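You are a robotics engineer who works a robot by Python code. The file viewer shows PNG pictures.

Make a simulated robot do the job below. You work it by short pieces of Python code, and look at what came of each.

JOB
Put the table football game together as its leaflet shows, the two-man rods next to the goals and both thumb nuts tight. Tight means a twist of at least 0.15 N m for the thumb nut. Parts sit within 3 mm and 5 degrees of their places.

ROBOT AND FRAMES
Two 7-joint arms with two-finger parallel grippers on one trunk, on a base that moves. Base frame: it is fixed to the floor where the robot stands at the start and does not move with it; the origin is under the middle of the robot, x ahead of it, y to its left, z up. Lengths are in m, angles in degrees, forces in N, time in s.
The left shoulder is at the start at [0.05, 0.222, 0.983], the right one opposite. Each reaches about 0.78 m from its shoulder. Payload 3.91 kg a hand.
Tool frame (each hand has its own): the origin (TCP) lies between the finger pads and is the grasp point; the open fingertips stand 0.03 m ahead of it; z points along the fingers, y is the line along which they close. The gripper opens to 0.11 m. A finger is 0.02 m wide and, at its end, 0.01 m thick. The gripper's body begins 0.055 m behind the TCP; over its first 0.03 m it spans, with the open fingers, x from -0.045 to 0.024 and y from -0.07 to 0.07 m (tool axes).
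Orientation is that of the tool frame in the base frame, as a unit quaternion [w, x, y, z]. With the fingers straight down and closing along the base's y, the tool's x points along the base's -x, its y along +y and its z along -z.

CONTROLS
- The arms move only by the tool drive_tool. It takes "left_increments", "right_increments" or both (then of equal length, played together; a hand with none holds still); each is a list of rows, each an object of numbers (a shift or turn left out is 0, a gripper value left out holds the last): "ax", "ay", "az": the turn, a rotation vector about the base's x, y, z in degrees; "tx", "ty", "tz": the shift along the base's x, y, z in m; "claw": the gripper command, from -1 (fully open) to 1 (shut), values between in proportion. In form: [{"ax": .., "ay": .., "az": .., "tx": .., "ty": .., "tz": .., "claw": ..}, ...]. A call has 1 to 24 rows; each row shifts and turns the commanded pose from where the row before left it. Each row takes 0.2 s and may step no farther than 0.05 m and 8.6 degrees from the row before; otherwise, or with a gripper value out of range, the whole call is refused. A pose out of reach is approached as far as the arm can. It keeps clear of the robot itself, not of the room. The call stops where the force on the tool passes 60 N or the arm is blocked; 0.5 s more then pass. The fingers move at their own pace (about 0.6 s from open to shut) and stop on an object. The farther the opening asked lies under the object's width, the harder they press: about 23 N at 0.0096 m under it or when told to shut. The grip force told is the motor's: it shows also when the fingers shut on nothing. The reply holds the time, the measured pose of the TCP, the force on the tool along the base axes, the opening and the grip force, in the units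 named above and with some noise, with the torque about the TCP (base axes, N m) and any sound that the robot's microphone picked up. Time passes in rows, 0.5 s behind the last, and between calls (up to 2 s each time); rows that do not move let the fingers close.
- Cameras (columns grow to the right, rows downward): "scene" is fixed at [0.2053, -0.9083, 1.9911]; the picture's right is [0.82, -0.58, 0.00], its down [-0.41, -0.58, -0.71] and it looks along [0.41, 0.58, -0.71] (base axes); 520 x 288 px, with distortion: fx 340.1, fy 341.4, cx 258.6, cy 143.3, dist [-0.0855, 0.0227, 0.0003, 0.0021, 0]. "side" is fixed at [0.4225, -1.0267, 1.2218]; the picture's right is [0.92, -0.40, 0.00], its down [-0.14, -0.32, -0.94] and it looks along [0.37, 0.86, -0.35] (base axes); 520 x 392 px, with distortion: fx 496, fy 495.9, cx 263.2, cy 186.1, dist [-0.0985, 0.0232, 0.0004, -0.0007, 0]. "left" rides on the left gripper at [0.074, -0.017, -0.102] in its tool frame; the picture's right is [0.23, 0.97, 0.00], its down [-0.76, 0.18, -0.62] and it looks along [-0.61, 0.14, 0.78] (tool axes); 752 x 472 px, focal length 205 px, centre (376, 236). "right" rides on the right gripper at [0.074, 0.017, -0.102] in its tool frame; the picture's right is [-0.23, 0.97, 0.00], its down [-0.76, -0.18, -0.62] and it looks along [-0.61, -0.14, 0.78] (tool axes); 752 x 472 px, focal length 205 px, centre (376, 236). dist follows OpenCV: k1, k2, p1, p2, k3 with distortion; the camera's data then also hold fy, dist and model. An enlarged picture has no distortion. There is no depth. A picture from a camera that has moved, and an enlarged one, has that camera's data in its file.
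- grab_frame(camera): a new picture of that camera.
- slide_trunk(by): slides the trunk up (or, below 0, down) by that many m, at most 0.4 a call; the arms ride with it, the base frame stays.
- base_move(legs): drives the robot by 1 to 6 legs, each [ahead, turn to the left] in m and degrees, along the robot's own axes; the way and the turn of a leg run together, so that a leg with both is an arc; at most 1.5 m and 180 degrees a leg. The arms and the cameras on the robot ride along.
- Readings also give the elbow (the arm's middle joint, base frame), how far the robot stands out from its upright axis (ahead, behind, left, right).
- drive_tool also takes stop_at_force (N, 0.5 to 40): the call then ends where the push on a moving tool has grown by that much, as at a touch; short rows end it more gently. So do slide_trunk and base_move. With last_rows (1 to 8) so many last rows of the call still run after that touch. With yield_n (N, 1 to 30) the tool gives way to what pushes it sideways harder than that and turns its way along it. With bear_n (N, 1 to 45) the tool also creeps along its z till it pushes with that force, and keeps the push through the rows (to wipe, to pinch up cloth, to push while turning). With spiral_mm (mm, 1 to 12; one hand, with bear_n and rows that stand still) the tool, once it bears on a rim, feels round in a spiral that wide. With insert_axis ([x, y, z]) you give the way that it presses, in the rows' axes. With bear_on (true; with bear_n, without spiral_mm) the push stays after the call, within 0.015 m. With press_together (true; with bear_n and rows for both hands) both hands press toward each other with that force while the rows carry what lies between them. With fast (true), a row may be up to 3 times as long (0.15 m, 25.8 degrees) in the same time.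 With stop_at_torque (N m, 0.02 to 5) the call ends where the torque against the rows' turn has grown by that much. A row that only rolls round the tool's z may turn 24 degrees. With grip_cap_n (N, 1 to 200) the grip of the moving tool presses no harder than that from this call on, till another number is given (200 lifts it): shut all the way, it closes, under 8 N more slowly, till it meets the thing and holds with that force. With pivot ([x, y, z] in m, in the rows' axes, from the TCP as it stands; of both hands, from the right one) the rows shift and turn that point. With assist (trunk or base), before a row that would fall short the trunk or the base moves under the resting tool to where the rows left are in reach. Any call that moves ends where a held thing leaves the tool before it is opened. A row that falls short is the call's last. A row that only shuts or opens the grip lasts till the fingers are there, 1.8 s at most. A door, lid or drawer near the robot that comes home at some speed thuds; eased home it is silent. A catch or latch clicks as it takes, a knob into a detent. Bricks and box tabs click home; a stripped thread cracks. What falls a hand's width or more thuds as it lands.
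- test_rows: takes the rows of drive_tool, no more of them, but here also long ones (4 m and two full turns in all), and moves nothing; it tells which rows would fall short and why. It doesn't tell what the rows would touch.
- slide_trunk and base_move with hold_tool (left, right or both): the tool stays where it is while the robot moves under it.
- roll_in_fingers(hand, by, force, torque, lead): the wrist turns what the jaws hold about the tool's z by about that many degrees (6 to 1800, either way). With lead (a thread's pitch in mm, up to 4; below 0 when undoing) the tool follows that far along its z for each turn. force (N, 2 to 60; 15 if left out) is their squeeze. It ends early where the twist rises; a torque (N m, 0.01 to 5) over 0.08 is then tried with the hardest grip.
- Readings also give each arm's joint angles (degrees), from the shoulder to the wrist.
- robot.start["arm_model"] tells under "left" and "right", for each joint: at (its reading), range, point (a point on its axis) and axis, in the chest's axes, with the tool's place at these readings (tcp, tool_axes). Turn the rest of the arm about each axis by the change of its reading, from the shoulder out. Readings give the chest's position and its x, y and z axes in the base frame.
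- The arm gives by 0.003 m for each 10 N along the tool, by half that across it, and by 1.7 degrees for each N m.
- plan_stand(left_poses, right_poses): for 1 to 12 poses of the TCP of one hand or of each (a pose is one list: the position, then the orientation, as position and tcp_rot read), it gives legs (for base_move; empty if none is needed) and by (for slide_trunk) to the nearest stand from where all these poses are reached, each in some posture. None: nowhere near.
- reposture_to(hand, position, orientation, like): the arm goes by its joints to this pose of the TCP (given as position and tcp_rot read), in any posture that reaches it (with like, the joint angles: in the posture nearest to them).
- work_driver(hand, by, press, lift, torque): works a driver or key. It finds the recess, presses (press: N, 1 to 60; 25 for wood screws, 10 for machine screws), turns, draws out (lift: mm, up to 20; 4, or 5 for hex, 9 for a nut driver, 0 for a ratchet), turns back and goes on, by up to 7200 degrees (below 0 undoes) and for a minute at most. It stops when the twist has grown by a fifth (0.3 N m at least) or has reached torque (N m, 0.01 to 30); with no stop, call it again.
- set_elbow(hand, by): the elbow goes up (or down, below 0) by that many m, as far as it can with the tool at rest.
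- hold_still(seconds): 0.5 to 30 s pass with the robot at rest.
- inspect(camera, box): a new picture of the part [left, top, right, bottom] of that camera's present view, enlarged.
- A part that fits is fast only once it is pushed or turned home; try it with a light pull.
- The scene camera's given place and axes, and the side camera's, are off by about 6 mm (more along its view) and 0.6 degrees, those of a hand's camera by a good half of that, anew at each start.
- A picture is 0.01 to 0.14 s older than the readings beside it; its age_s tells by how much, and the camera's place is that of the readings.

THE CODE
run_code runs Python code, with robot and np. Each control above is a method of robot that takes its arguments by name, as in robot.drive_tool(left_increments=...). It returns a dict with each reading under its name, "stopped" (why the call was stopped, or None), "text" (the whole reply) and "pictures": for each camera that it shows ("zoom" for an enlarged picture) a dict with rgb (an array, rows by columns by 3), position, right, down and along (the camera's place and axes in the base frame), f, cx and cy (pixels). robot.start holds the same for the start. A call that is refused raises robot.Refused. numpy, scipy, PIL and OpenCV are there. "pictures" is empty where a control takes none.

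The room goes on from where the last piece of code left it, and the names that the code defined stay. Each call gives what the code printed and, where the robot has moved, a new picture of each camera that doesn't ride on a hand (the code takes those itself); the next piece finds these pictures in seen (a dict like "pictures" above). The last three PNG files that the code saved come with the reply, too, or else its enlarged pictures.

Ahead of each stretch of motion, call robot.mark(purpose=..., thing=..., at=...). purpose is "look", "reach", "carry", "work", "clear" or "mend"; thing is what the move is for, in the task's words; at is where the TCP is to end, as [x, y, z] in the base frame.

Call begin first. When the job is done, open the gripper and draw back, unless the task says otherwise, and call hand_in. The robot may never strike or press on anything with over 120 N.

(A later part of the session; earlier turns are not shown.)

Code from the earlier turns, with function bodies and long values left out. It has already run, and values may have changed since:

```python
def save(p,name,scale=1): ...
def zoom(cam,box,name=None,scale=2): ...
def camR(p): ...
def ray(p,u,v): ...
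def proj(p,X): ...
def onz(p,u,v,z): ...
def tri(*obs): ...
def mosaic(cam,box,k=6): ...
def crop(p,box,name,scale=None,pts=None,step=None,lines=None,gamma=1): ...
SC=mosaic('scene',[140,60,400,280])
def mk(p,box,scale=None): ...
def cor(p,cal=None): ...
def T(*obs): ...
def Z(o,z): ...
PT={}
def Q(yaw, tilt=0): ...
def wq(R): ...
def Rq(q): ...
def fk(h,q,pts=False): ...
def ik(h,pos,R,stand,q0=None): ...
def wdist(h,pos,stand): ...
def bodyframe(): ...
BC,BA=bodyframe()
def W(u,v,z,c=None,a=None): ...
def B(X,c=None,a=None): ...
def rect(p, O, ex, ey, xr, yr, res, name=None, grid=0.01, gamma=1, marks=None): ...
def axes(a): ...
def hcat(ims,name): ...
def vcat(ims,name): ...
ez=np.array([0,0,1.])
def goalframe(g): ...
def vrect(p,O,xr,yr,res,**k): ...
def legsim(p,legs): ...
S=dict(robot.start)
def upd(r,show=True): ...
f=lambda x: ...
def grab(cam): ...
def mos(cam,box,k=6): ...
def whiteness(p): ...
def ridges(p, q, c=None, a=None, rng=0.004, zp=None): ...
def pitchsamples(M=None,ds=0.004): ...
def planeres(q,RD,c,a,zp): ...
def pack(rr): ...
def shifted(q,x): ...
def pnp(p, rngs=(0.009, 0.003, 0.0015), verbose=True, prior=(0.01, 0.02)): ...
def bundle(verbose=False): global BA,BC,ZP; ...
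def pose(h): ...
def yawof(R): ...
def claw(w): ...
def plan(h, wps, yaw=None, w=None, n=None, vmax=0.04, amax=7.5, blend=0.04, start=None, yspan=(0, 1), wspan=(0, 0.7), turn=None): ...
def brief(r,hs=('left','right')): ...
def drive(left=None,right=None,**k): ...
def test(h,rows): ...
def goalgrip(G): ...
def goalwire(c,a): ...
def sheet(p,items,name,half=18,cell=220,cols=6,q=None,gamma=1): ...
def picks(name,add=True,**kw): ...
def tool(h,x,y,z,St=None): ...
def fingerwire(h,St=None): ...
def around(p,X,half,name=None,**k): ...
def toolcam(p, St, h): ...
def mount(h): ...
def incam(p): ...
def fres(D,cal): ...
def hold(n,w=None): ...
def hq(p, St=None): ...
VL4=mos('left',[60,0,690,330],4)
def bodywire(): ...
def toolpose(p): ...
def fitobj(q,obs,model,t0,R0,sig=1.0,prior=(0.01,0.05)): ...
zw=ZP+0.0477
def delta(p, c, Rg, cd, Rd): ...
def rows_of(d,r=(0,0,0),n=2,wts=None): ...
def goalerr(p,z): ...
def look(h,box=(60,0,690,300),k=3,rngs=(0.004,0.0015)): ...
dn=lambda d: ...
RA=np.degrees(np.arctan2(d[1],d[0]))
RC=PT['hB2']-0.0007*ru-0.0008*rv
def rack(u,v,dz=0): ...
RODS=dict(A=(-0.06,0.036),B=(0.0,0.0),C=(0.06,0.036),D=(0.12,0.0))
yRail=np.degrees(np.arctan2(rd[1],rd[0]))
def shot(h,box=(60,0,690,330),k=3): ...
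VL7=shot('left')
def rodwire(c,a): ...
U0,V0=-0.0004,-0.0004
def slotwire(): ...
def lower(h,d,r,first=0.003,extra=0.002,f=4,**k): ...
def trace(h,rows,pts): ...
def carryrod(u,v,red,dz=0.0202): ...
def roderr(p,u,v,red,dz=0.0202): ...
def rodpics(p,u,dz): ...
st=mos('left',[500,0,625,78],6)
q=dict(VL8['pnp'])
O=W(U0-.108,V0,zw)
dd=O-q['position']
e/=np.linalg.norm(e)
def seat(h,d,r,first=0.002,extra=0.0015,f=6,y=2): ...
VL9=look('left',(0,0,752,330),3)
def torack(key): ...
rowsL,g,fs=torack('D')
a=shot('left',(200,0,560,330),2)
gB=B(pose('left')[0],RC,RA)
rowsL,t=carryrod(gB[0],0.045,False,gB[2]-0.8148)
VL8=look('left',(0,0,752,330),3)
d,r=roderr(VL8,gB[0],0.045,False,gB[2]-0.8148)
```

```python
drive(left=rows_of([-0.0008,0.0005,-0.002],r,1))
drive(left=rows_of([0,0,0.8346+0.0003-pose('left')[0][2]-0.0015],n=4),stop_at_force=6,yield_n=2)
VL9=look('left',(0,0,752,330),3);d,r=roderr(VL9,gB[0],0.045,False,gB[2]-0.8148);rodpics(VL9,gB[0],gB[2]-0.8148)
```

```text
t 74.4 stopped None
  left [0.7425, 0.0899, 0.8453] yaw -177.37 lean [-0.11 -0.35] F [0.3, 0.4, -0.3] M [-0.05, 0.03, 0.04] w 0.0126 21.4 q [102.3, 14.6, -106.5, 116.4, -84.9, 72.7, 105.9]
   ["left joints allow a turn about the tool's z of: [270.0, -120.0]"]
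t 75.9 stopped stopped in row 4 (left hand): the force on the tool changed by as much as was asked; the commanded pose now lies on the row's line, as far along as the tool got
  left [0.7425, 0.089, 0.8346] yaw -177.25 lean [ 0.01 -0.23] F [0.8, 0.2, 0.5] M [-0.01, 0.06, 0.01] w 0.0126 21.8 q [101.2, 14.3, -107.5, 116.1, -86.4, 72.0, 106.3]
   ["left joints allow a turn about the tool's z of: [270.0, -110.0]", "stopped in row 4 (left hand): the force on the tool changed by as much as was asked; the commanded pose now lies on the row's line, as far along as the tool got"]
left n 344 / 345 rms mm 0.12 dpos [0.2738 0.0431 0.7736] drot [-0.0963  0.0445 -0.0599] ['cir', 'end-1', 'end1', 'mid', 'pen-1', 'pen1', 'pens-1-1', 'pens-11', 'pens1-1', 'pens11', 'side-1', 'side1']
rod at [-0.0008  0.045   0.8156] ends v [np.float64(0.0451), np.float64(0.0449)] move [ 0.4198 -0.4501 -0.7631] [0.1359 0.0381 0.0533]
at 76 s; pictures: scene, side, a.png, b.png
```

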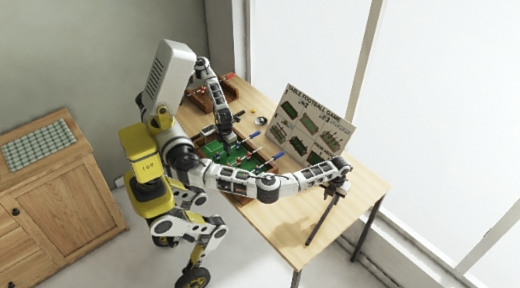

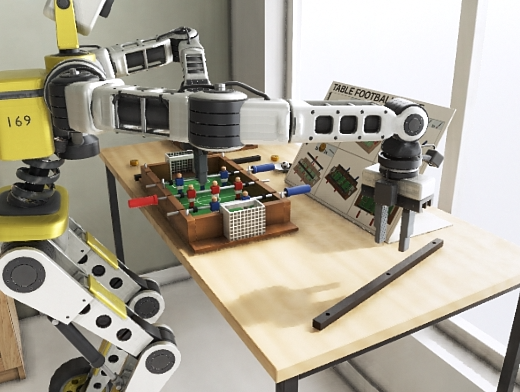

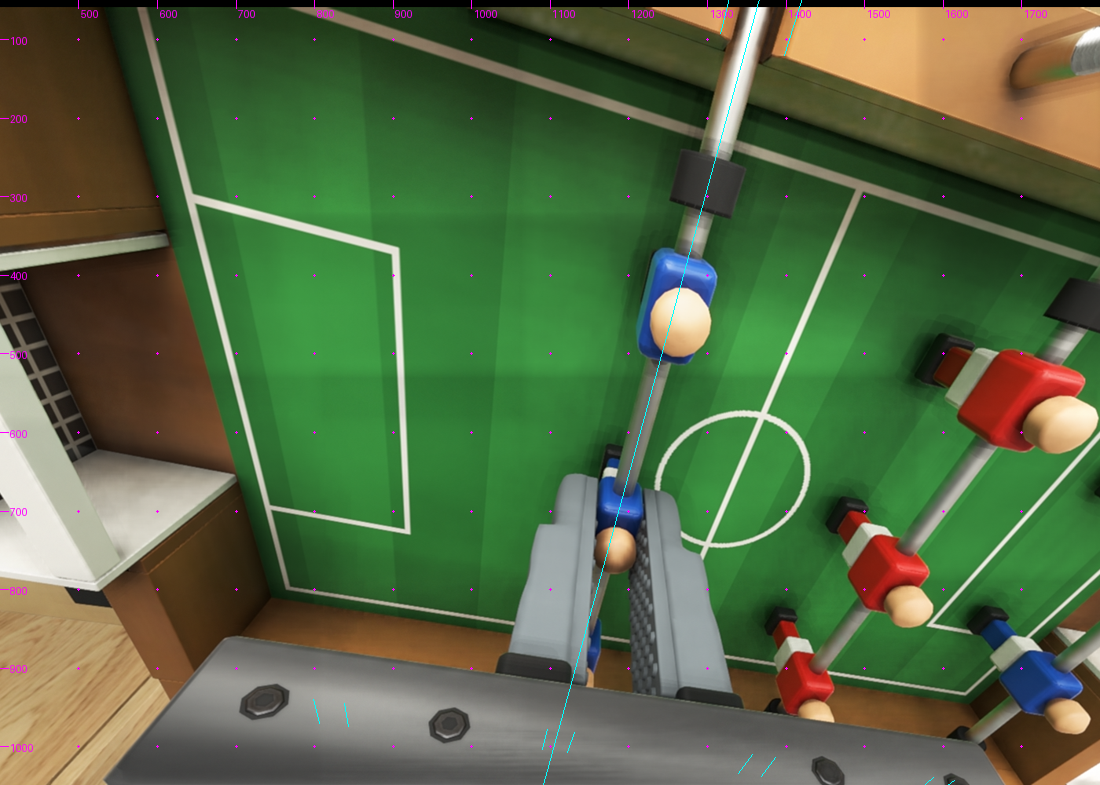

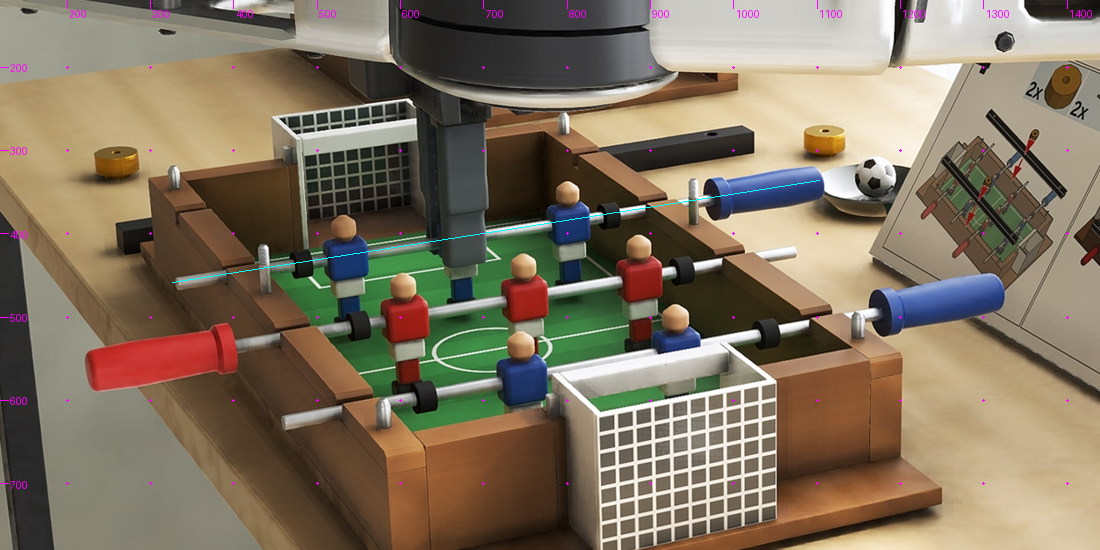

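```python
robot.mark(purpose='clear',thing='three-man rod',at=[0.7425,0.089,0.9])
drive(left=hold(2,0.034))
rowsL,g,fs=torack('C');test('left',rowsL)
robot.mark(purpose='reach',thing='two-man rod',at=[float(x) for x in g])
drive(left=rowsL);print(g,B(pose('left')[0],RC,RA))
a=shot('left',(200,0,560,330),2);crop(cor(a),[40,40,760,700],'a.png',lines=[rodwire(rack(0,0.06),RA)])
```

```text
t 76.7 stopped None
  left [0.7425, 0.089, 0.8346] yaw -177.25 lean [ 0.01 -0.23] F [0.4, 0.6, -0.7] M [0.0, -0.01, 0.04] w 0.0341 0.0 q [101.2, 14.3, -107.5, 116.1, -86.4, 72.0, 106.3]
   ["left joints allow a turn about the tool's z of: [270.0, -110.0]"]
left 18 every row is in reach
t 80.8 stopped None
  left [0.9524, 0.595, 0.8364] yaw -175.30 lean [-0.23 -0.01] F [0.3, -1.0, -0.7] M [0.01, 0.01, 0.02] w 0.0341 0.0 q [96.6, 61.6, -109.7, 57.4, -79.7, 80.3, 2.9]
   ["left joints allow a turn about the tool's z of: [170.0, -170.0]"]
[0.9545 0.5942 0.8353] [0.034  0.0606 0.8364]
at 81 s; pictures: scene, side, a.png
```

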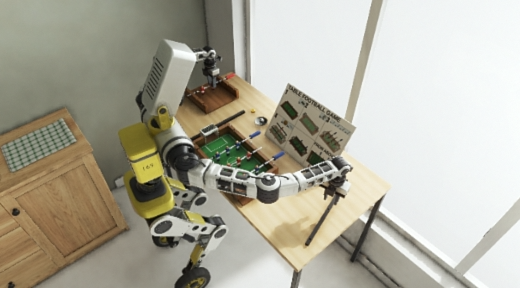

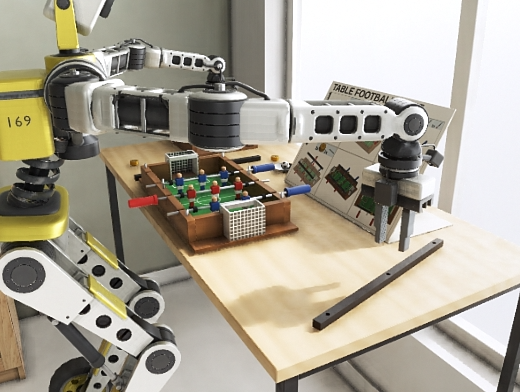

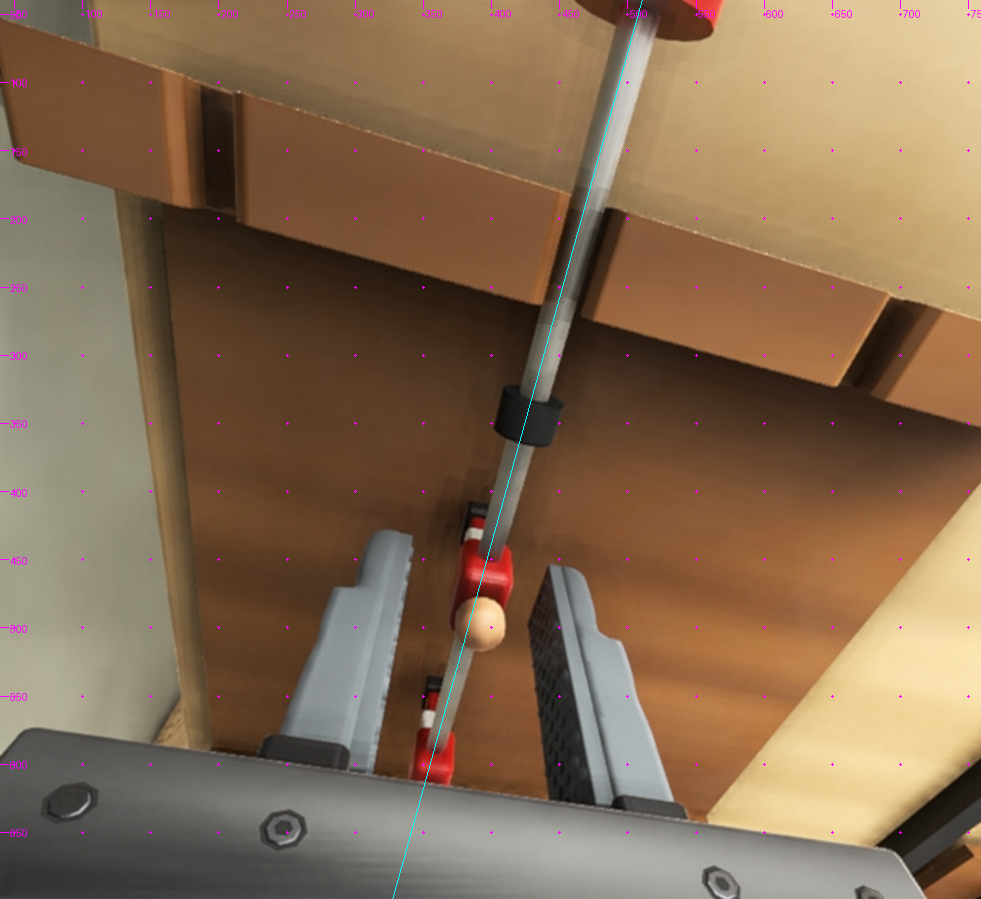

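```python
drive(left=rows_of([0.001,-0.0011,-0.0007],[0,0,0],1)+hold(2,0.0),grip_cap_n=7)
gB=B(pose('left')[0],RC,RA);print(gB)
assert 0.011<S['left_gripper_width']<0.0145
p=pose('left')[0];dz=gB[2]-0.8148; t=W(U0-gB[0],V0+0.135,0.8148+dz+0.012)
rowsL=plan('left',[[p[0],p[1],0.912],[t[0]+0.005,t[1]+0.005,0.908],t],BA,turn=-180,blend=[0.03,0.025],yspan=(0.12,0.86),n=23)
test('left',rowsL);print(trace('left',rowsL,[[0.166,0,0.02],[-0.176,0,0.02]]).round(3))
```

```text
t 83.0 stopped None
  left [0.9549, 0.5934, 0.8337] yaw -175.30 lean [-0.23 -0.01] F [0.1, 0.1, 0.3] M [0.0, -0.02, 0.02] w 0.0127 7.5 q [96.4, 61.2, -109.6, 57.1, -79.6, 80.1, 2.9]
   ["left joints allow a turn about the tool's z of: [170.0, -170.0]"]
[0.0363 0.0588 0.8337]
left 23 every row is in reach
[[   0.955    0.593    0.84  -175.3      1.12     0.607    0.819    0.779    0.579    0.82 ]
 [   0.955    0.593    0.857 -175.3      1.12     0.607    0.836    0.779    0.579    0.838]
 [   0.955    0.593    0.886 -175.3      1.12     0.607    0.866    0.779    0.579    0.867]
 [   0.947    0.58     0.909 -179.211    1.113    0.583    0.889    0.771    0.578    0.89 ]
 [   0.932    0.556    0.912  168.862    1.095    0.524    0.891    0.759    0.59     0.892]
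 [   0.917    0.531    0.911  156.936    1.07     0.466    0.891    0.755    0.6      0.892]
 [   0.902    0.506    0.911  145.01     1.038    0.41     0.891    0.758    0.606    0.892]
 [   0.887    0.481    0.911  133.084    1.       0.359    0.89     0.767    0.609    0.891]
 [   0.872    0.455    0.911  121.157    0.958    0.313    0.89     0.781    0.606    0.891]
 [   0.857    0.43     0.91   109.231    0.911    0.274    0.89     0.799    0.597    0.891]
 [   0.841    0.405    0.91    97.305    0.863    0.241    0.89     0.819    0.58     0.891]
 [   0.826    0.38     0.91    85.379    0.813    0.215    0.89     0.841    0.556    0.89 ]
 [   0.811    0.355    0.91    73.453    0.764    0.196    0.889    0.861    0.524    0.89 ]
 [   0.796    0.33     0.909   61.526    0.717    0.184    0.889    0.88     0.485    0.89 ]
 [   0.781    0.305    0.909   49.6      0.673    0.179    0.889    0.895    0.439    0.889]
 [   0.766    0.28     0.909   37.674    0.635    0.179    0.889    0.905    0.388    0.889]
 [   0.751    0.255    0.909   25.748    0.601    0.183    0.889    0.909    0.332    0.889]
 [   0.736    0.23     0.908   13.822    0.575    0.191    0.888    0.907    0.272    0.889]
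 [   0.721    0.205    0.908    2.897    0.555    0.197    0.888    0.896    0.214    0.888]
 [   0.707    0.184    0.897    2.897    0.541    0.175    0.877    0.883    0.192    0.877]
 [   0.703    0.179    0.869    2.897    0.538    0.17     0.849    0.879    0.188    0.849]
 [   0.702    0.177    0.852    2.897    0.536    0.169    0.832    0.878    0.186    0.832]
 [   0.702    0.177    0.846    2.897    0.536    0.169    0.826    0.877    0.186    0.826]]
at 83 s; pictures: scene, side
```

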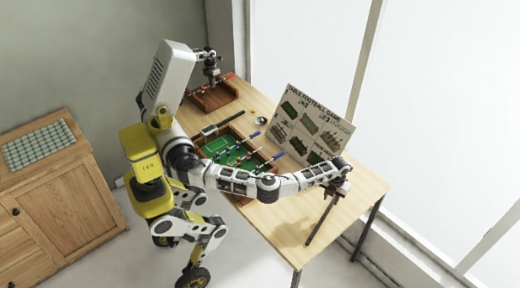

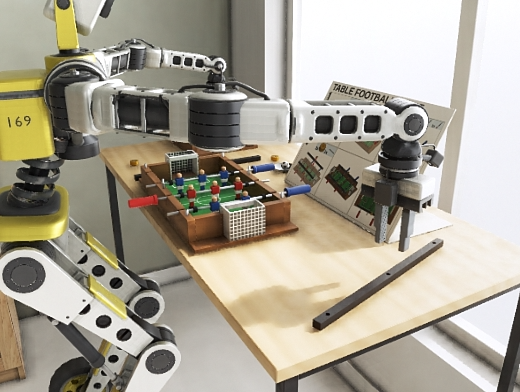

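```python
robot.mark(purpose='carry',thing='two-man rod',at=[float(t[0]),float(t[1]),0.834])
drive(left=hold(1)+rowsL,grip_cap_n=23,fast=True);print(t)
VL8=look('left',(0,0,752,330),3);d,r=roderr(VL8,gB[0],0.135,True,dz);rodpics(VL8,gB[0],dz)
```

```text
t 88.3 stopped None
  left [0.702, 0.1787, 0.846] yaw 2.75 lean [-0.11 -0.23] F [-0.3, 0.4, -0.6] M [0.01, -0.04, 0.03] w 0.0125 21.2 q [98.9, 32.8, -105.1, 136.3, -92.2, 77.3, -70.5]
   ["left joints allow a turn about the tool's z of: [100.0, -240.0]"]
[0.7016 0.1769 0.8457]
left n 180 / 180 rms mm 0.093 dpos [-0.2382 -0.5517  1.843 ] drot [-0.0575 -0.0508 -0.0524] ['cir', 'end-1', 'end1', 'mid', 'pen-1', 'pen1', 'pens-1-1', 'pens-11', 'pens1-1', 'pens11', 'side-1', 'side1']
rod at [-0.0013  0.1356  0.8267] ends v [np.float64(0.1356), np.float64(0.1356)] move [  0.8825  -1.0464 -12.0282] [ 0.2294 -0.1821  0.0053]
at 88 s; pictures: scene, side, a.png, b.png
```

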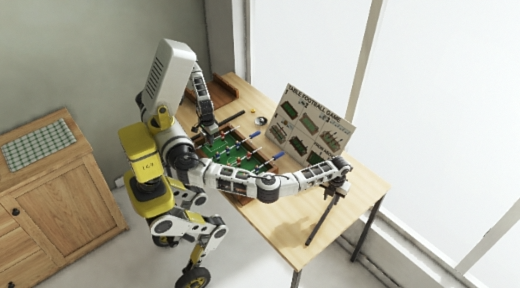

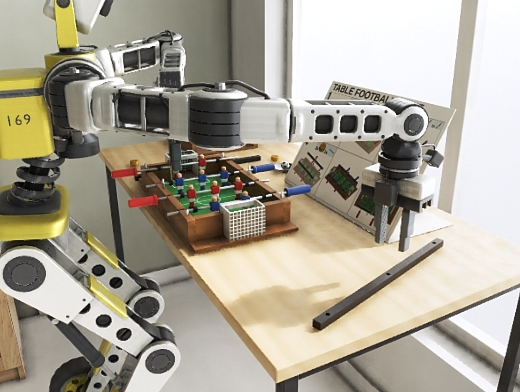

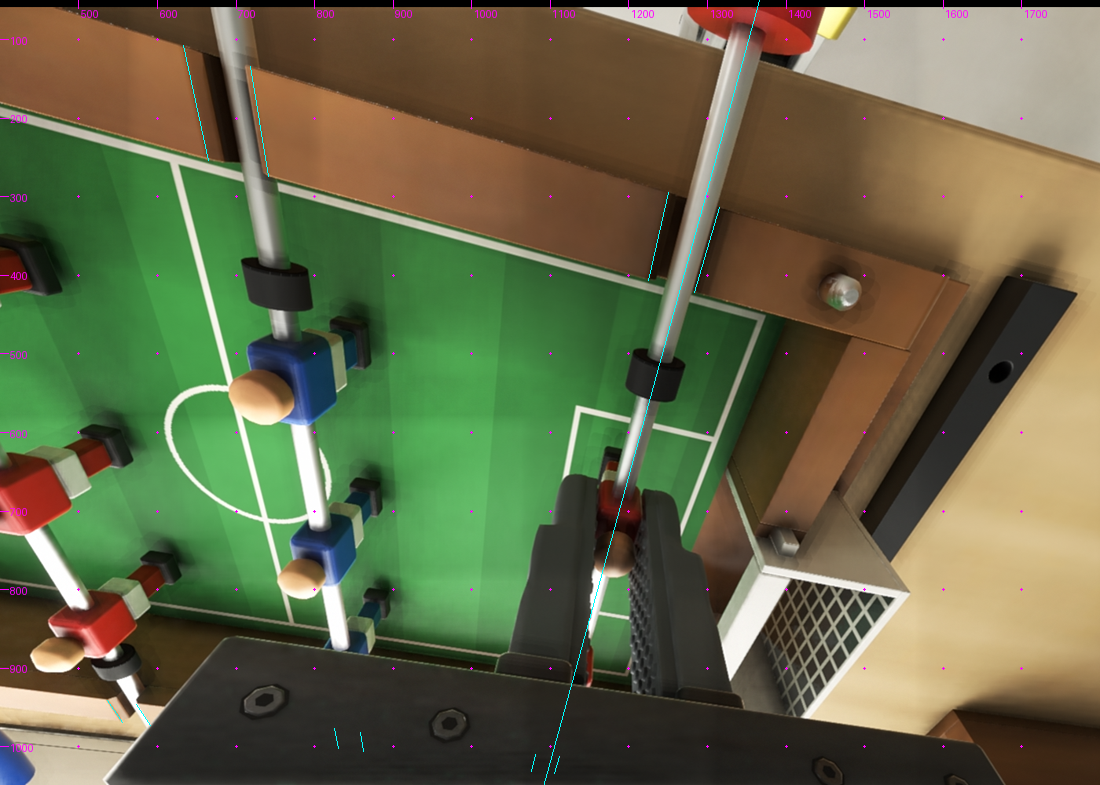

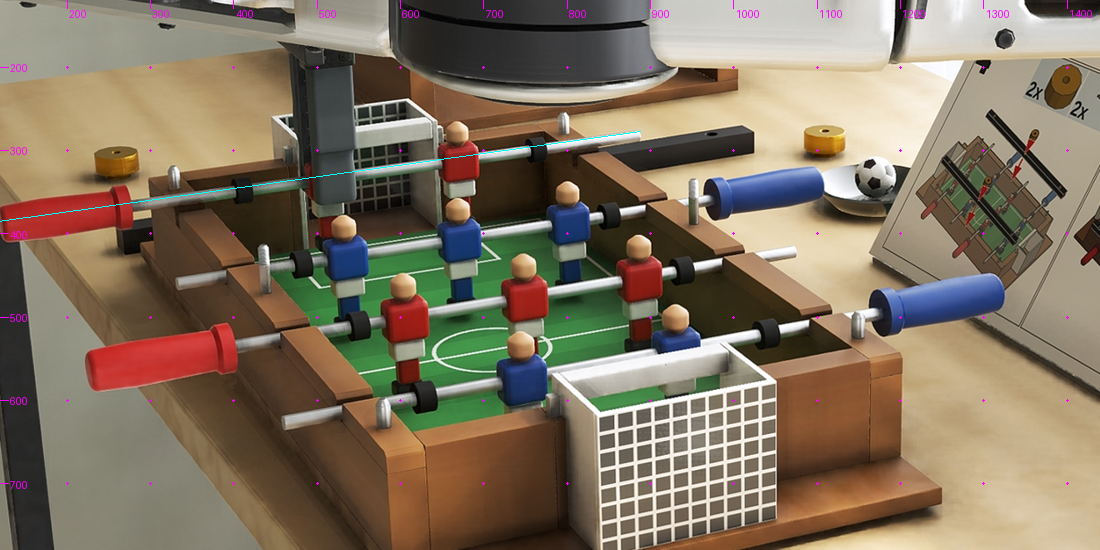

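```python
z0=pose('left')[0][2]
drive(left=rows_of([0.0004,-0.0007,-0.001],r*0.7,1))
drive(left=rows_of([0,0,z0-0.0113-pose('left')[0][2]-0.001],n=4),stop_at_force=6,yield_n=2)
VL9=look('left',(0,0,752,330),3);d,r=roderr(VL9,gB[0],0.135,True,dz);rodpics(VL9,gB[0],dz)
```

```text
t 88.7 stopped None
  left [0.7017, 0.1763, 0.8454] yaw 2.98 lean [0.22 0.23] F [-0.5, 0.2, -1.4] M [0.02, -0.01, 0.02] w 0.0125 21.4 q [99.1, 32.3, -105.1, 136.2, -92.2, 77.7, -70.1]
   ["left joints allow a turn about the tool's z of: [100.0, -240.0]"]
t 89.9 stopped None
  left [0.7014, 0.1777, 0.8349] yaw 2.86 lean [0.11 0.23] F [-0.1, -0.3, 1.2] M [-0.03, 0.14, 0.04] w 0.0125 21.2 q [97.6, 31.9, -106.5, 135.7, -94.5, 77.0, -69.8]
   ["left joints allow a turn about the tool's z of: [100.0, -240.0]"]
left n 146 / 146 rms mm 0.119 dpos [-0.381  -1.5183  0.8009] drot [ 0.0268 -0.0194 -0.0055] ['cir', 'end-1', 'end1', 'mid', 'pen-1', 'pen1', 'pens-11', 'pens1-1', 'pens11', 'side1']
rod at [-0.0007  0.1345  0.8163] ends v [np.float64(0.1344), np.float64(0.1345)] move [ 0.2949  0.1887 -1.4086] [-0.1912  0.1126  0.0245]
at 90 s; pictures: scene, side, a.png, b.png
```

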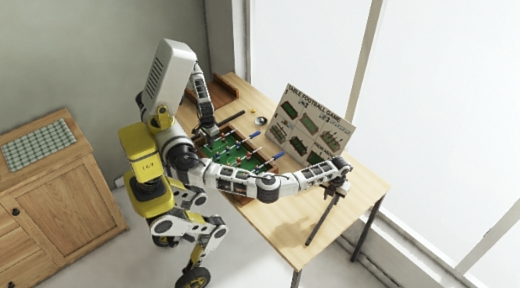

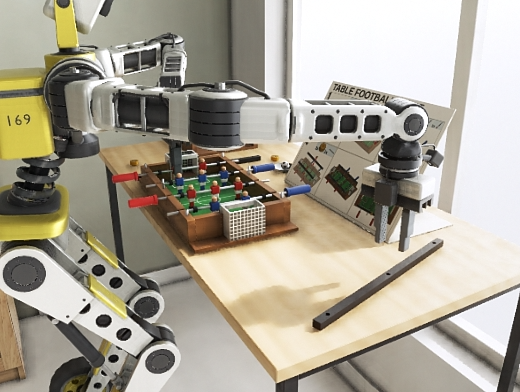

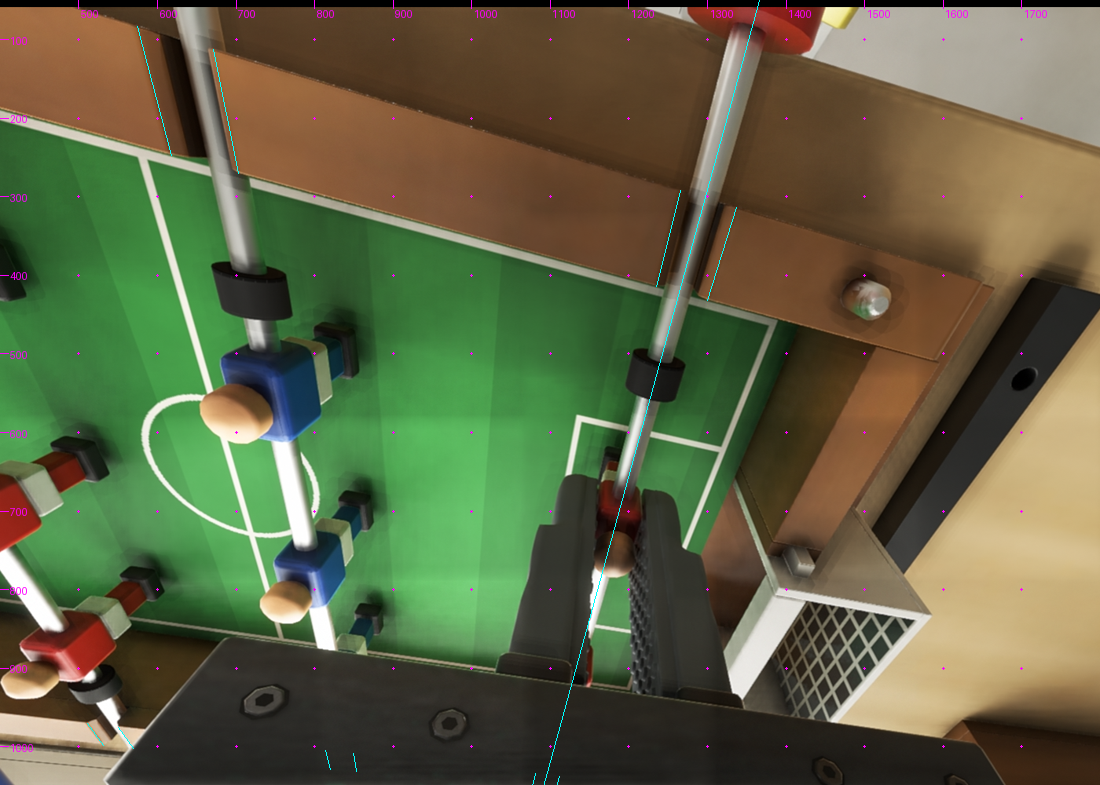

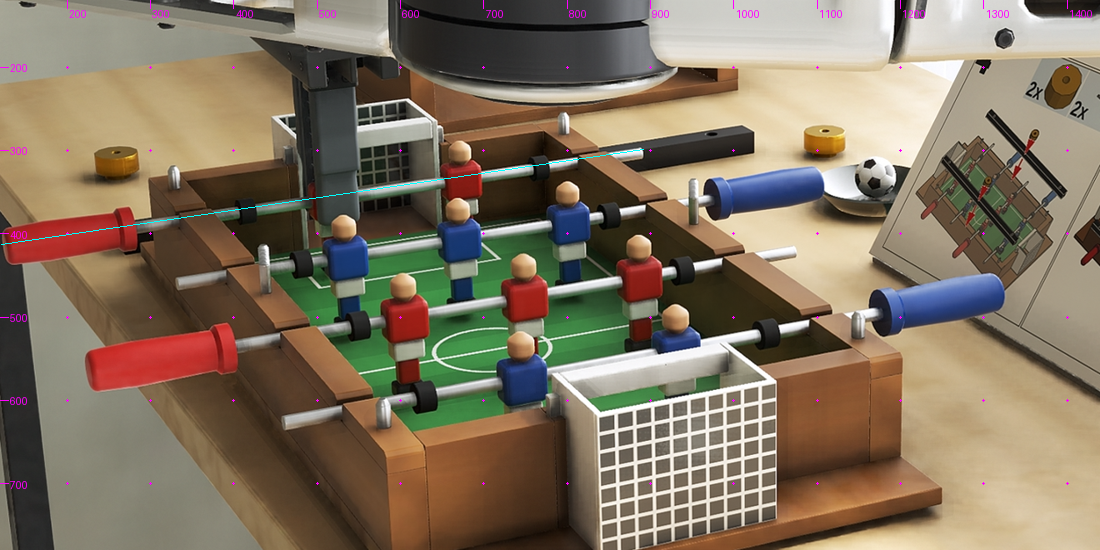

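```python
for k in('r2N','r2M','r2F','r1N','r1M','r1F','nut1','nut2'): print(k,PT[k],B(PT[k]))
rd=PT['r2F']-PT['r2N'];yRail2=np.degrees(np.arctan2(rd[1],rd[0]));print(yRail2,np.linalg.norm(rd))
def railwire(c,a,h=0.014):
    e,n=axes(a);top=[c+e*x*.195+n*y*.0075 for x,y in((1,1),(1,-1),(-1,-1),(-1,1),(1,1))]
    return [top]+[[c+e*x+0.0037*(np.cos(t)*e+np.sin(t)*n) for t in np.linspace(0,6.3,16)] for x in(-.17,0,.17)]
e,n=axes(yRail2)
vcat([rect(cor(SC),PT['r2M'],e,n,(-.21,.21),(-.04,.03),.00032),rect(cor(VL7),PT['r2M'],e,n,(-.21,.21),(-.04,.03),.00032),rect(VL4['pnp'],PT['r2M'],e,n,(-.21,.21),(-.04,.03),.00032),rect(VL9['pnp'],PT['r2M'],e,n,(-.21,.21),(-.04,.03),.00032)],'a.png')
VR7=shot('right',(150,0,600,330),3)
crop(cor(VR7),[60,60,1400,1000],'b.png',lines=railwire(PT['r1M'],yRail))
g=PT['r2M']+[0,0,0.0185]
p=pose('left')[0]
def leg(a,b,ya,yb): 
    d=np.array(b)-a; return dict(tx=float(d[0]),ty=float(d[1]),tz=float(d[2]),az=float(yb-ya))
nr=W(-.108,0,0.853)
rows=[leg(p,p+[0,0,.07],3,3),leg(p+[0,0,.07],g+[0,0,.1],3,yRail2),leg(g+[0,0,.1],g,0,0),leg(g,g+[0,0,.11],0,0),leg(g+[0,0,.11],nr+[0,0,.05],yRail2,93),leg(nr+[0,0,.05],nr,0,0),leg(nr,nr+[0,0,.02],0,0),dict(az=90),dict(az=60),dict(az=-180),dict(az=-90)]
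test('left',rows)
```

```text
r2N [0.6365 0.2972 0.7745] [-0.0957  0.258   0.7745]
r2M [0.8052 0.311  0.7745] [0.0736 0.2633 0.7745]
r2F [0.9744 0.3241 0.7745] [0.2432 0.2678 0.7745]
r1N [ 0.7669 -0.4821  0.7747] [-0.0048 -0.5269  0.7747]
r1M [ 0.9254 -0.4218  0.7747] [ 0.1565 -0.4746  0.7747]
r1F [ 1.0836 -0.3615  0.7747] [ 0.3176 -0.4225  0.7747]
nut1 [0.6326 0.4303 0.7752] [-0.0928  0.3912  0.7752]
nut2 [1.0393 0.2993 0.7753] [0.3068 0.2397 0.7753]
4.553528596103756 0.3390385103427739
left 11 every row is in reach
at 90 s; pictures: scene, side, a.png, b.png
```

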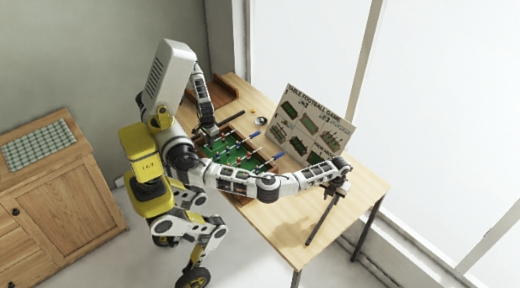

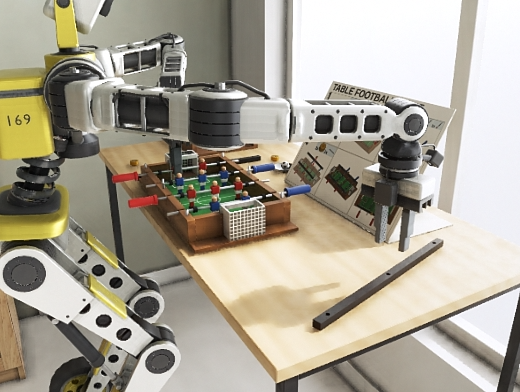

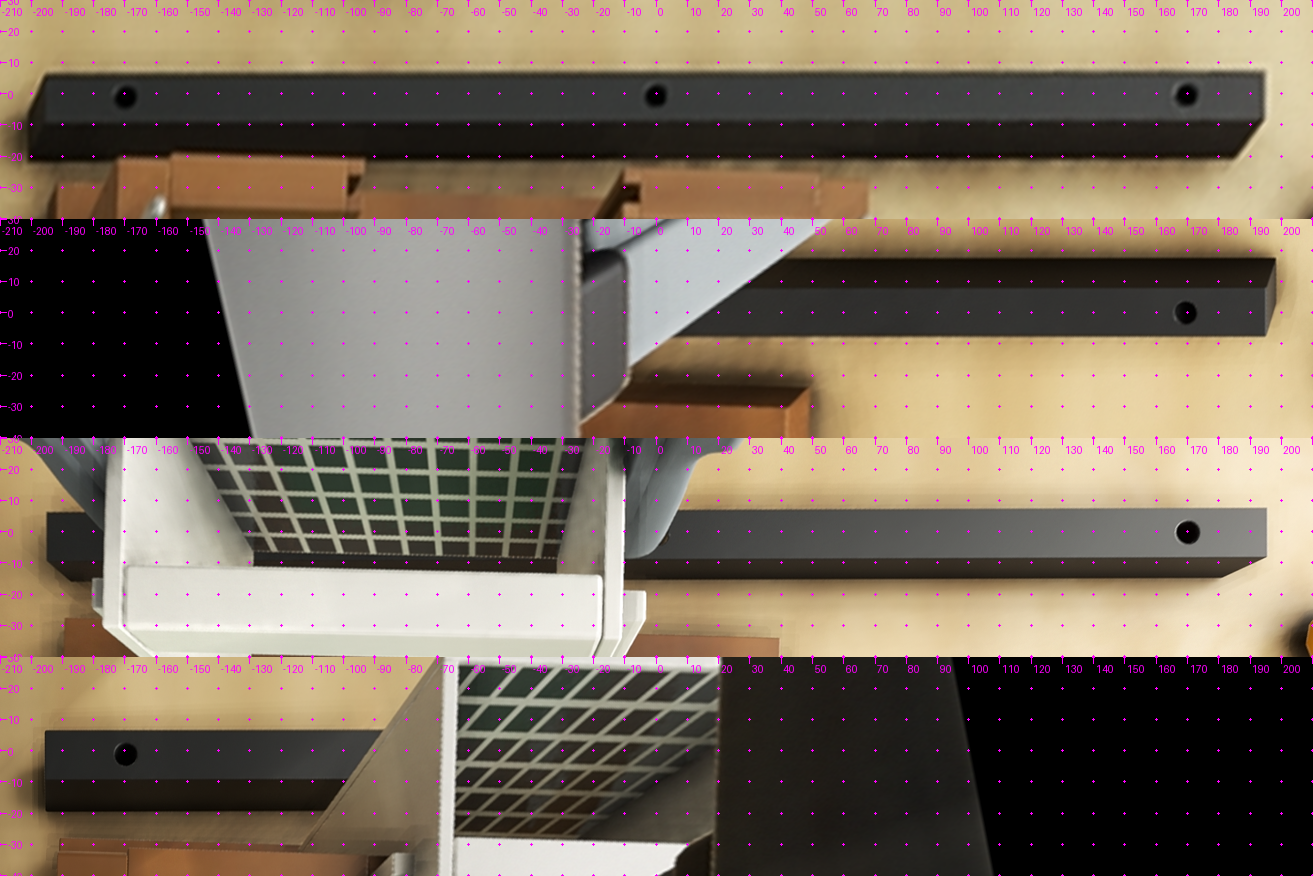

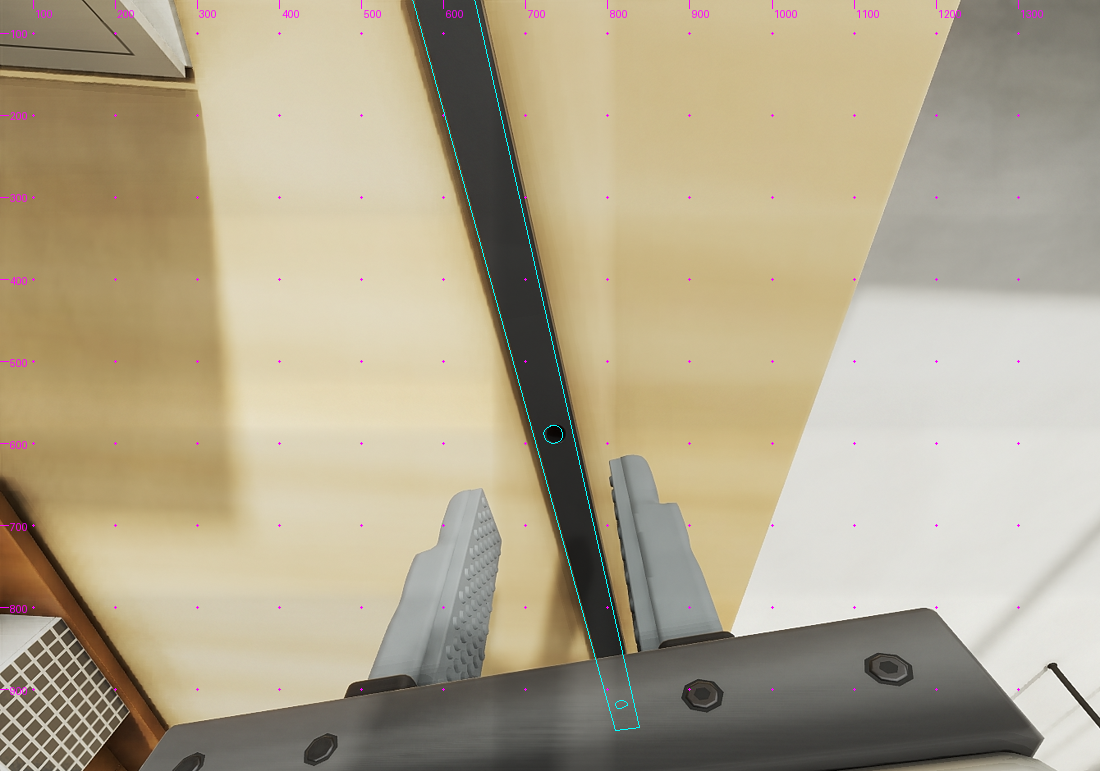

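```python
robot.mark(purpose='clear',thing='two-man rod',at=[0.7014,0.1777,0.9])
drive(left=hold(2,0.028))
R2=PT['r2M']+[0,-0.0006,0];yRail2=4.7
g=R2+[0,0,0.0188];p=pose('left')[0]
rowsL=plan('left',[[p[0],p[1],0.895],[g[0],g[1],0.895],g+[0,0,0.022]],yRail2,blend=0.022,vmax=0.03,yspan=(0.1,0.8))
robot.mark(purpose='reach',thing='rail',at=[float(x) for x in g])
drive(left=rowsL);print(g)
a=shot('left',(200,0,560,330),3);crop(cor(a),[60,60,1140,1050],'a.png',lines=railwire(R2,yRail2))
```

```text
t 90.6 stopped None
  left [0.7016, 0.1775, 0.8335] yaw 2.86 lean [0.22 0.23] F [-0.3, -0.1, -0.1] M [-0.01, -0.01, 0.03] w 0.0282 0.0 q [97.4, 31.9, -106.6, 135.7, -94.8, 76.9, -69.8]
   ["left joints allow a turn about the tool's z of: [100.0, -240.0]"]
t 93.7 stopped None
  left [0.8052, 0.3104, 0.8179] yaw 4.59 lean [-0.11 -0.12] F [-0.3, -0.5, -0.6] M [0.0, 0.03, 0.01] w 0.0282 0.1 q [94.8, 59.8, -107.3, 122.8, -95.0, 77.6, -108.4]
   ["left joints allow a turn about the tool's z of: [60.0, -280.0]"]
[0.8052 0.3104 0.7933]
at 94 s; pictures: scene, side, a.png
```

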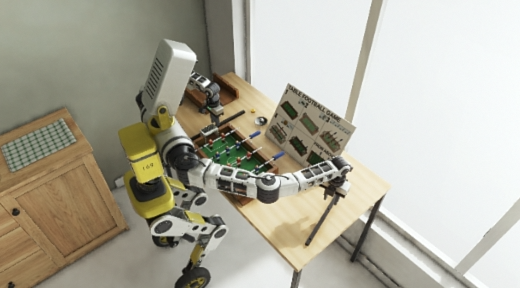

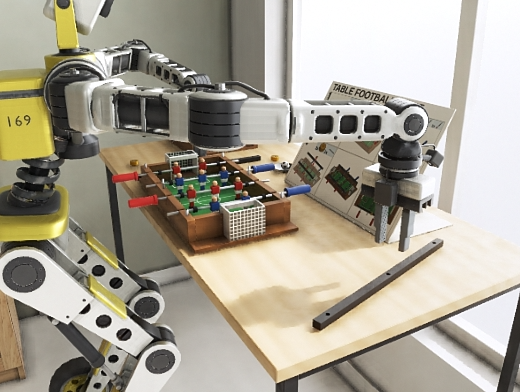

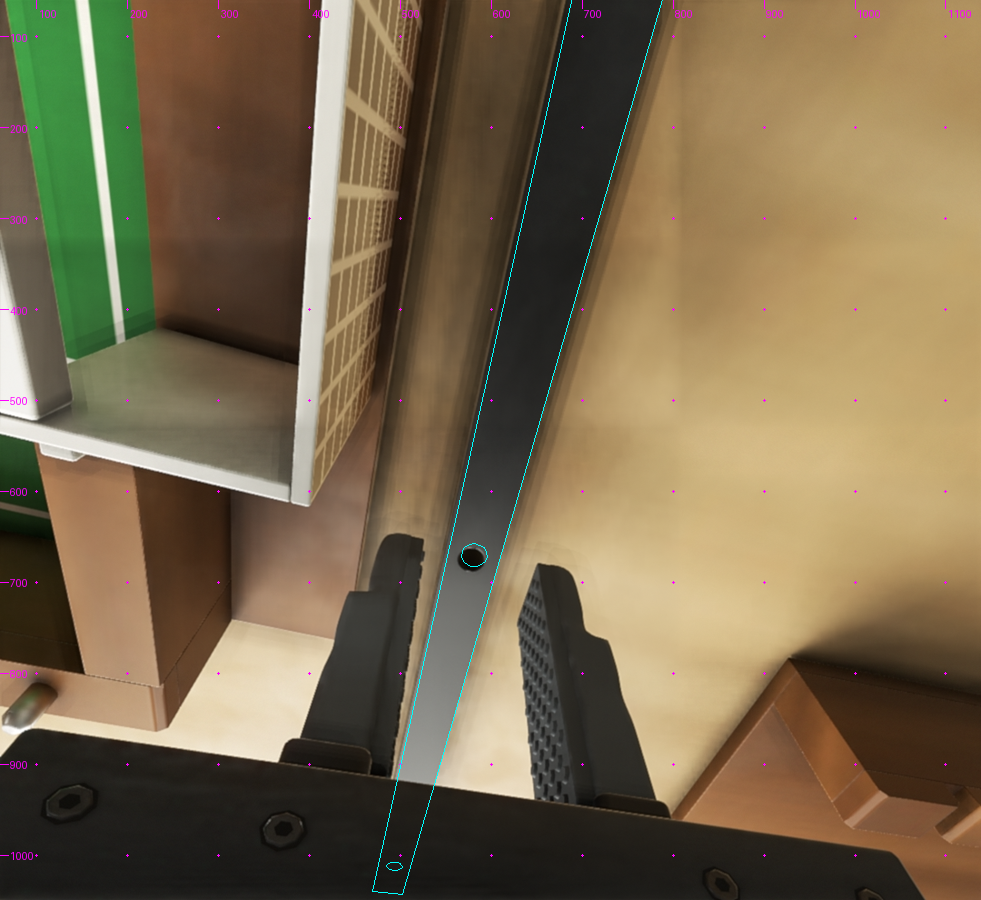

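```python
drive(left=rows_of([0.0004,0,-0.0235],[0,0,0.1],wts=[2,3,2,1])+hold(1)+hold(2,0.0),grip_cap_n=7)
a=shot('left',(200,0,560,330),3);crop(cor(a),[60,60,1140,1050],'a.png',lines=railwire(R2,yRail2))
p=pose('left')[0];dzr=p[2]-0.7745;print(dzr)
t=W(U0-.108,V0,zw+0.023+0.014+dzr+0.005)
rowsL=plan('left',[[p[0],p[1],0.905],[t[0],t[1],0.905],t],BA+90,blend=[0.025,0.02],n=21,yspan=(0.22,0.92))
test('left',rowsL);print(trace('left',rowsL,[[0.195,0,0.033],[-0.195,0,0.033]]).round(3))
```

```text
t 96.0 stopped None
  left [0.807, 0.3101, 0.7905] yaw 4.59 lean [-0.23 -0.01] F [0.2, -0.1, -0.4] M [-0.01, 0.01, 0.04] w 0.0159 6.8 q [91.4, 58.7, -108.7, 121.3, -98.4, 74.8, -107.9]
   ["left joints allow a turn about the tool's z of: [60.0, -280.0]"]
0.016000000000000014
left 21 every row is in reach
[[ 0.807  0.31   0.795  4.586  0.612  0.295  0.763  1.001  0.326  0.762]
 [ 0.807  0.31   0.81   4.586  0.612  0.295  0.777  1.001  0.326  0.776]
 [ 0.807  0.31   0.834  4.586  0.612  0.295  0.801  1.001  0.326  0.8  ]
 [ 0.807  0.31   0.858  4.586  0.612  0.295  0.825  1.001  0.326  0.824]
 [ 0.807  0.31   0.882  4.586  0.612  0.294  0.849  1.001  0.326  0.848]
 [ 0.801  0.301  0.902  9.388  0.609  0.269  0.87   0.994  0.333  0.868]
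 [ 0.789  0.281  0.905 16.171  0.601  0.227  0.873  0.976  0.335  0.871]
 [ 0.776  0.261  0.905 22.953  0.596  0.185  0.873  0.956  0.337  0.871]
 [ 0.763  0.241  0.905 29.736  0.594  0.144  0.873  0.933  0.337  0.871]
 [ 0.751  0.22   0.905 36.519  0.594  0.104  0.872  0.907  0.336  0.872]
 [ 0.738  0.2    0.905 43.302  0.596  0.066  0.872  0.88   0.334  0.872]
 [ 0.725  0.18   0.905 50.084  0.6    0.03   0.872  0.85   0.329  0.872]
 [ 0.712  0.159  0.905 56.867  0.606 -0.004  0.872  0.819  0.322  0.872]
 [ 0.7    0.139  0.905 63.65   0.613 -0.036  0.872  0.786  0.314  0.872]
 [ 0.687  0.119  0.905 70.433  0.622 -0.065  0.872  0.752  0.302  0.872]
 [ 0.674  0.098  0.905 77.215  0.631 -0.092  0.872  0.717  0.288  0.872]
 [ 0.662  0.078  0.905 83.998  0.641 -0.116  0.872  0.682  0.272  0.872]
 [ 0.649  0.058  0.905 90.781  0.651 -0.137  0.872  0.646  0.253  0.872]
 [ 0.637  0.039  0.897 92.897  0.647 -0.155  0.864  0.628  0.234  0.864]
 [ 0.637  0.038  0.883 92.897  0.647 -0.156  0.85   0.627  0.233  0.85 ]
 [ 0.637  0.038  0.878 92.897  0.647 -0.156  0.845  0.627  0.233  0.845]]
at 96 s; pictures: scene, side, a.png
```

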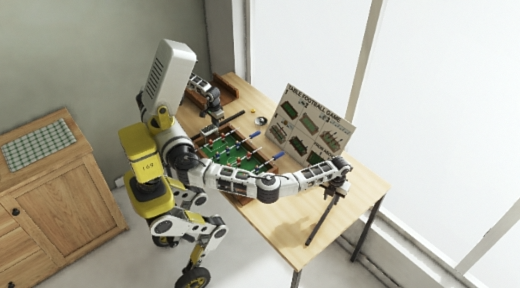

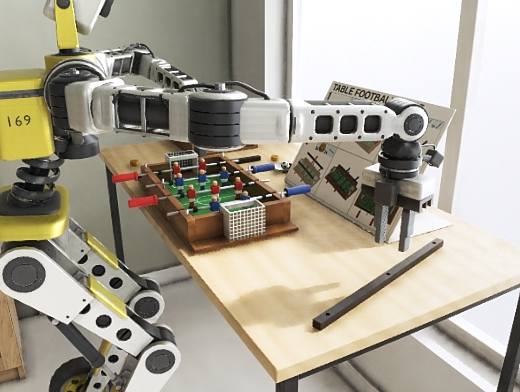

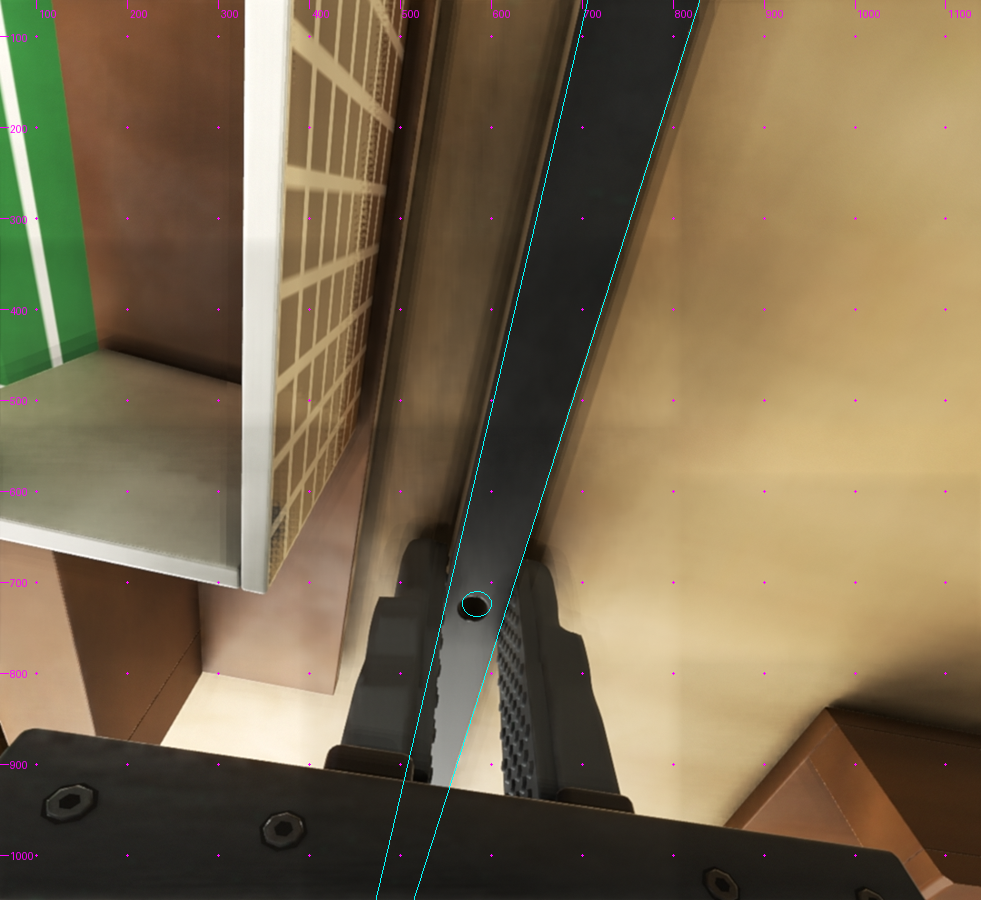

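```python
t=W(U0-.108,V0-0.0012,zw+0.023+0.014+dzr+0.006)
rowsL=plan('left',[[p[0],p[1],0.905],[t[0],t[1],0.905],t],BA+90,blend=[0.025,0.02],n=22,yspan=(0.22,0.92))
robot.mark(purpose='carry',thing='rail',at=[float(t[0]),float(t[1]),0.851])
drive(left=hold(1)+rowsL,grip_cap_n=23);print(t)
VL10=look('left',(0,0,752,330),4)
tp,Rp=toolpose(VL10);print(tp,B(tp),yawof(Rp)-BA,np.degrees(Rp.as_matrix()[:2,2]))
crop(VL10['pnp'],[500,60,2500,1400],'a.png',lines=railwire(tp+Rp.apply([0,0,dzr]),yawof(Rp)))
s=mos('side',[110,120,300,240]);crop(cor(s),[120,120,900,840],'b.png',lines=railwire(tp+Rp.apply([0,0,dzr]),yawof(Rp)))
```

```text
t 100.9 stopped None
  left [0.6351, 0.0363, 0.8815] yaw 93.24 lean [-0.09  0.24] F [-0.6, 0.3, -1.7] M [0.03, 0.0, -0.02] w 0.0158 23.0 q [110.6, -2.7, -99.2, 120.9, -76.6, 71.2, 36.8]
   ["left joints allow a turn about the tool's z of: [210.0, -160.0]"]
[0.6369 0.0373 0.8793]
left n 231 / 231 rms mm 0.122 dpos [ 1.0397 -1.4855 -0.0776] drot [-0.1745 -0.088  -0.1502] ['cir', 'end1', 'mid', 'pen1', 'pens1-1', 'pens11', 'side-1', 'side1']
[0.6352 0.0352 0.8814] [-0.1102 -0.0036  0.8814] 90.4492652440585 [-0.1888  0.2735]
at 101 s; pictures: scene, side, a.png, b.png
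```

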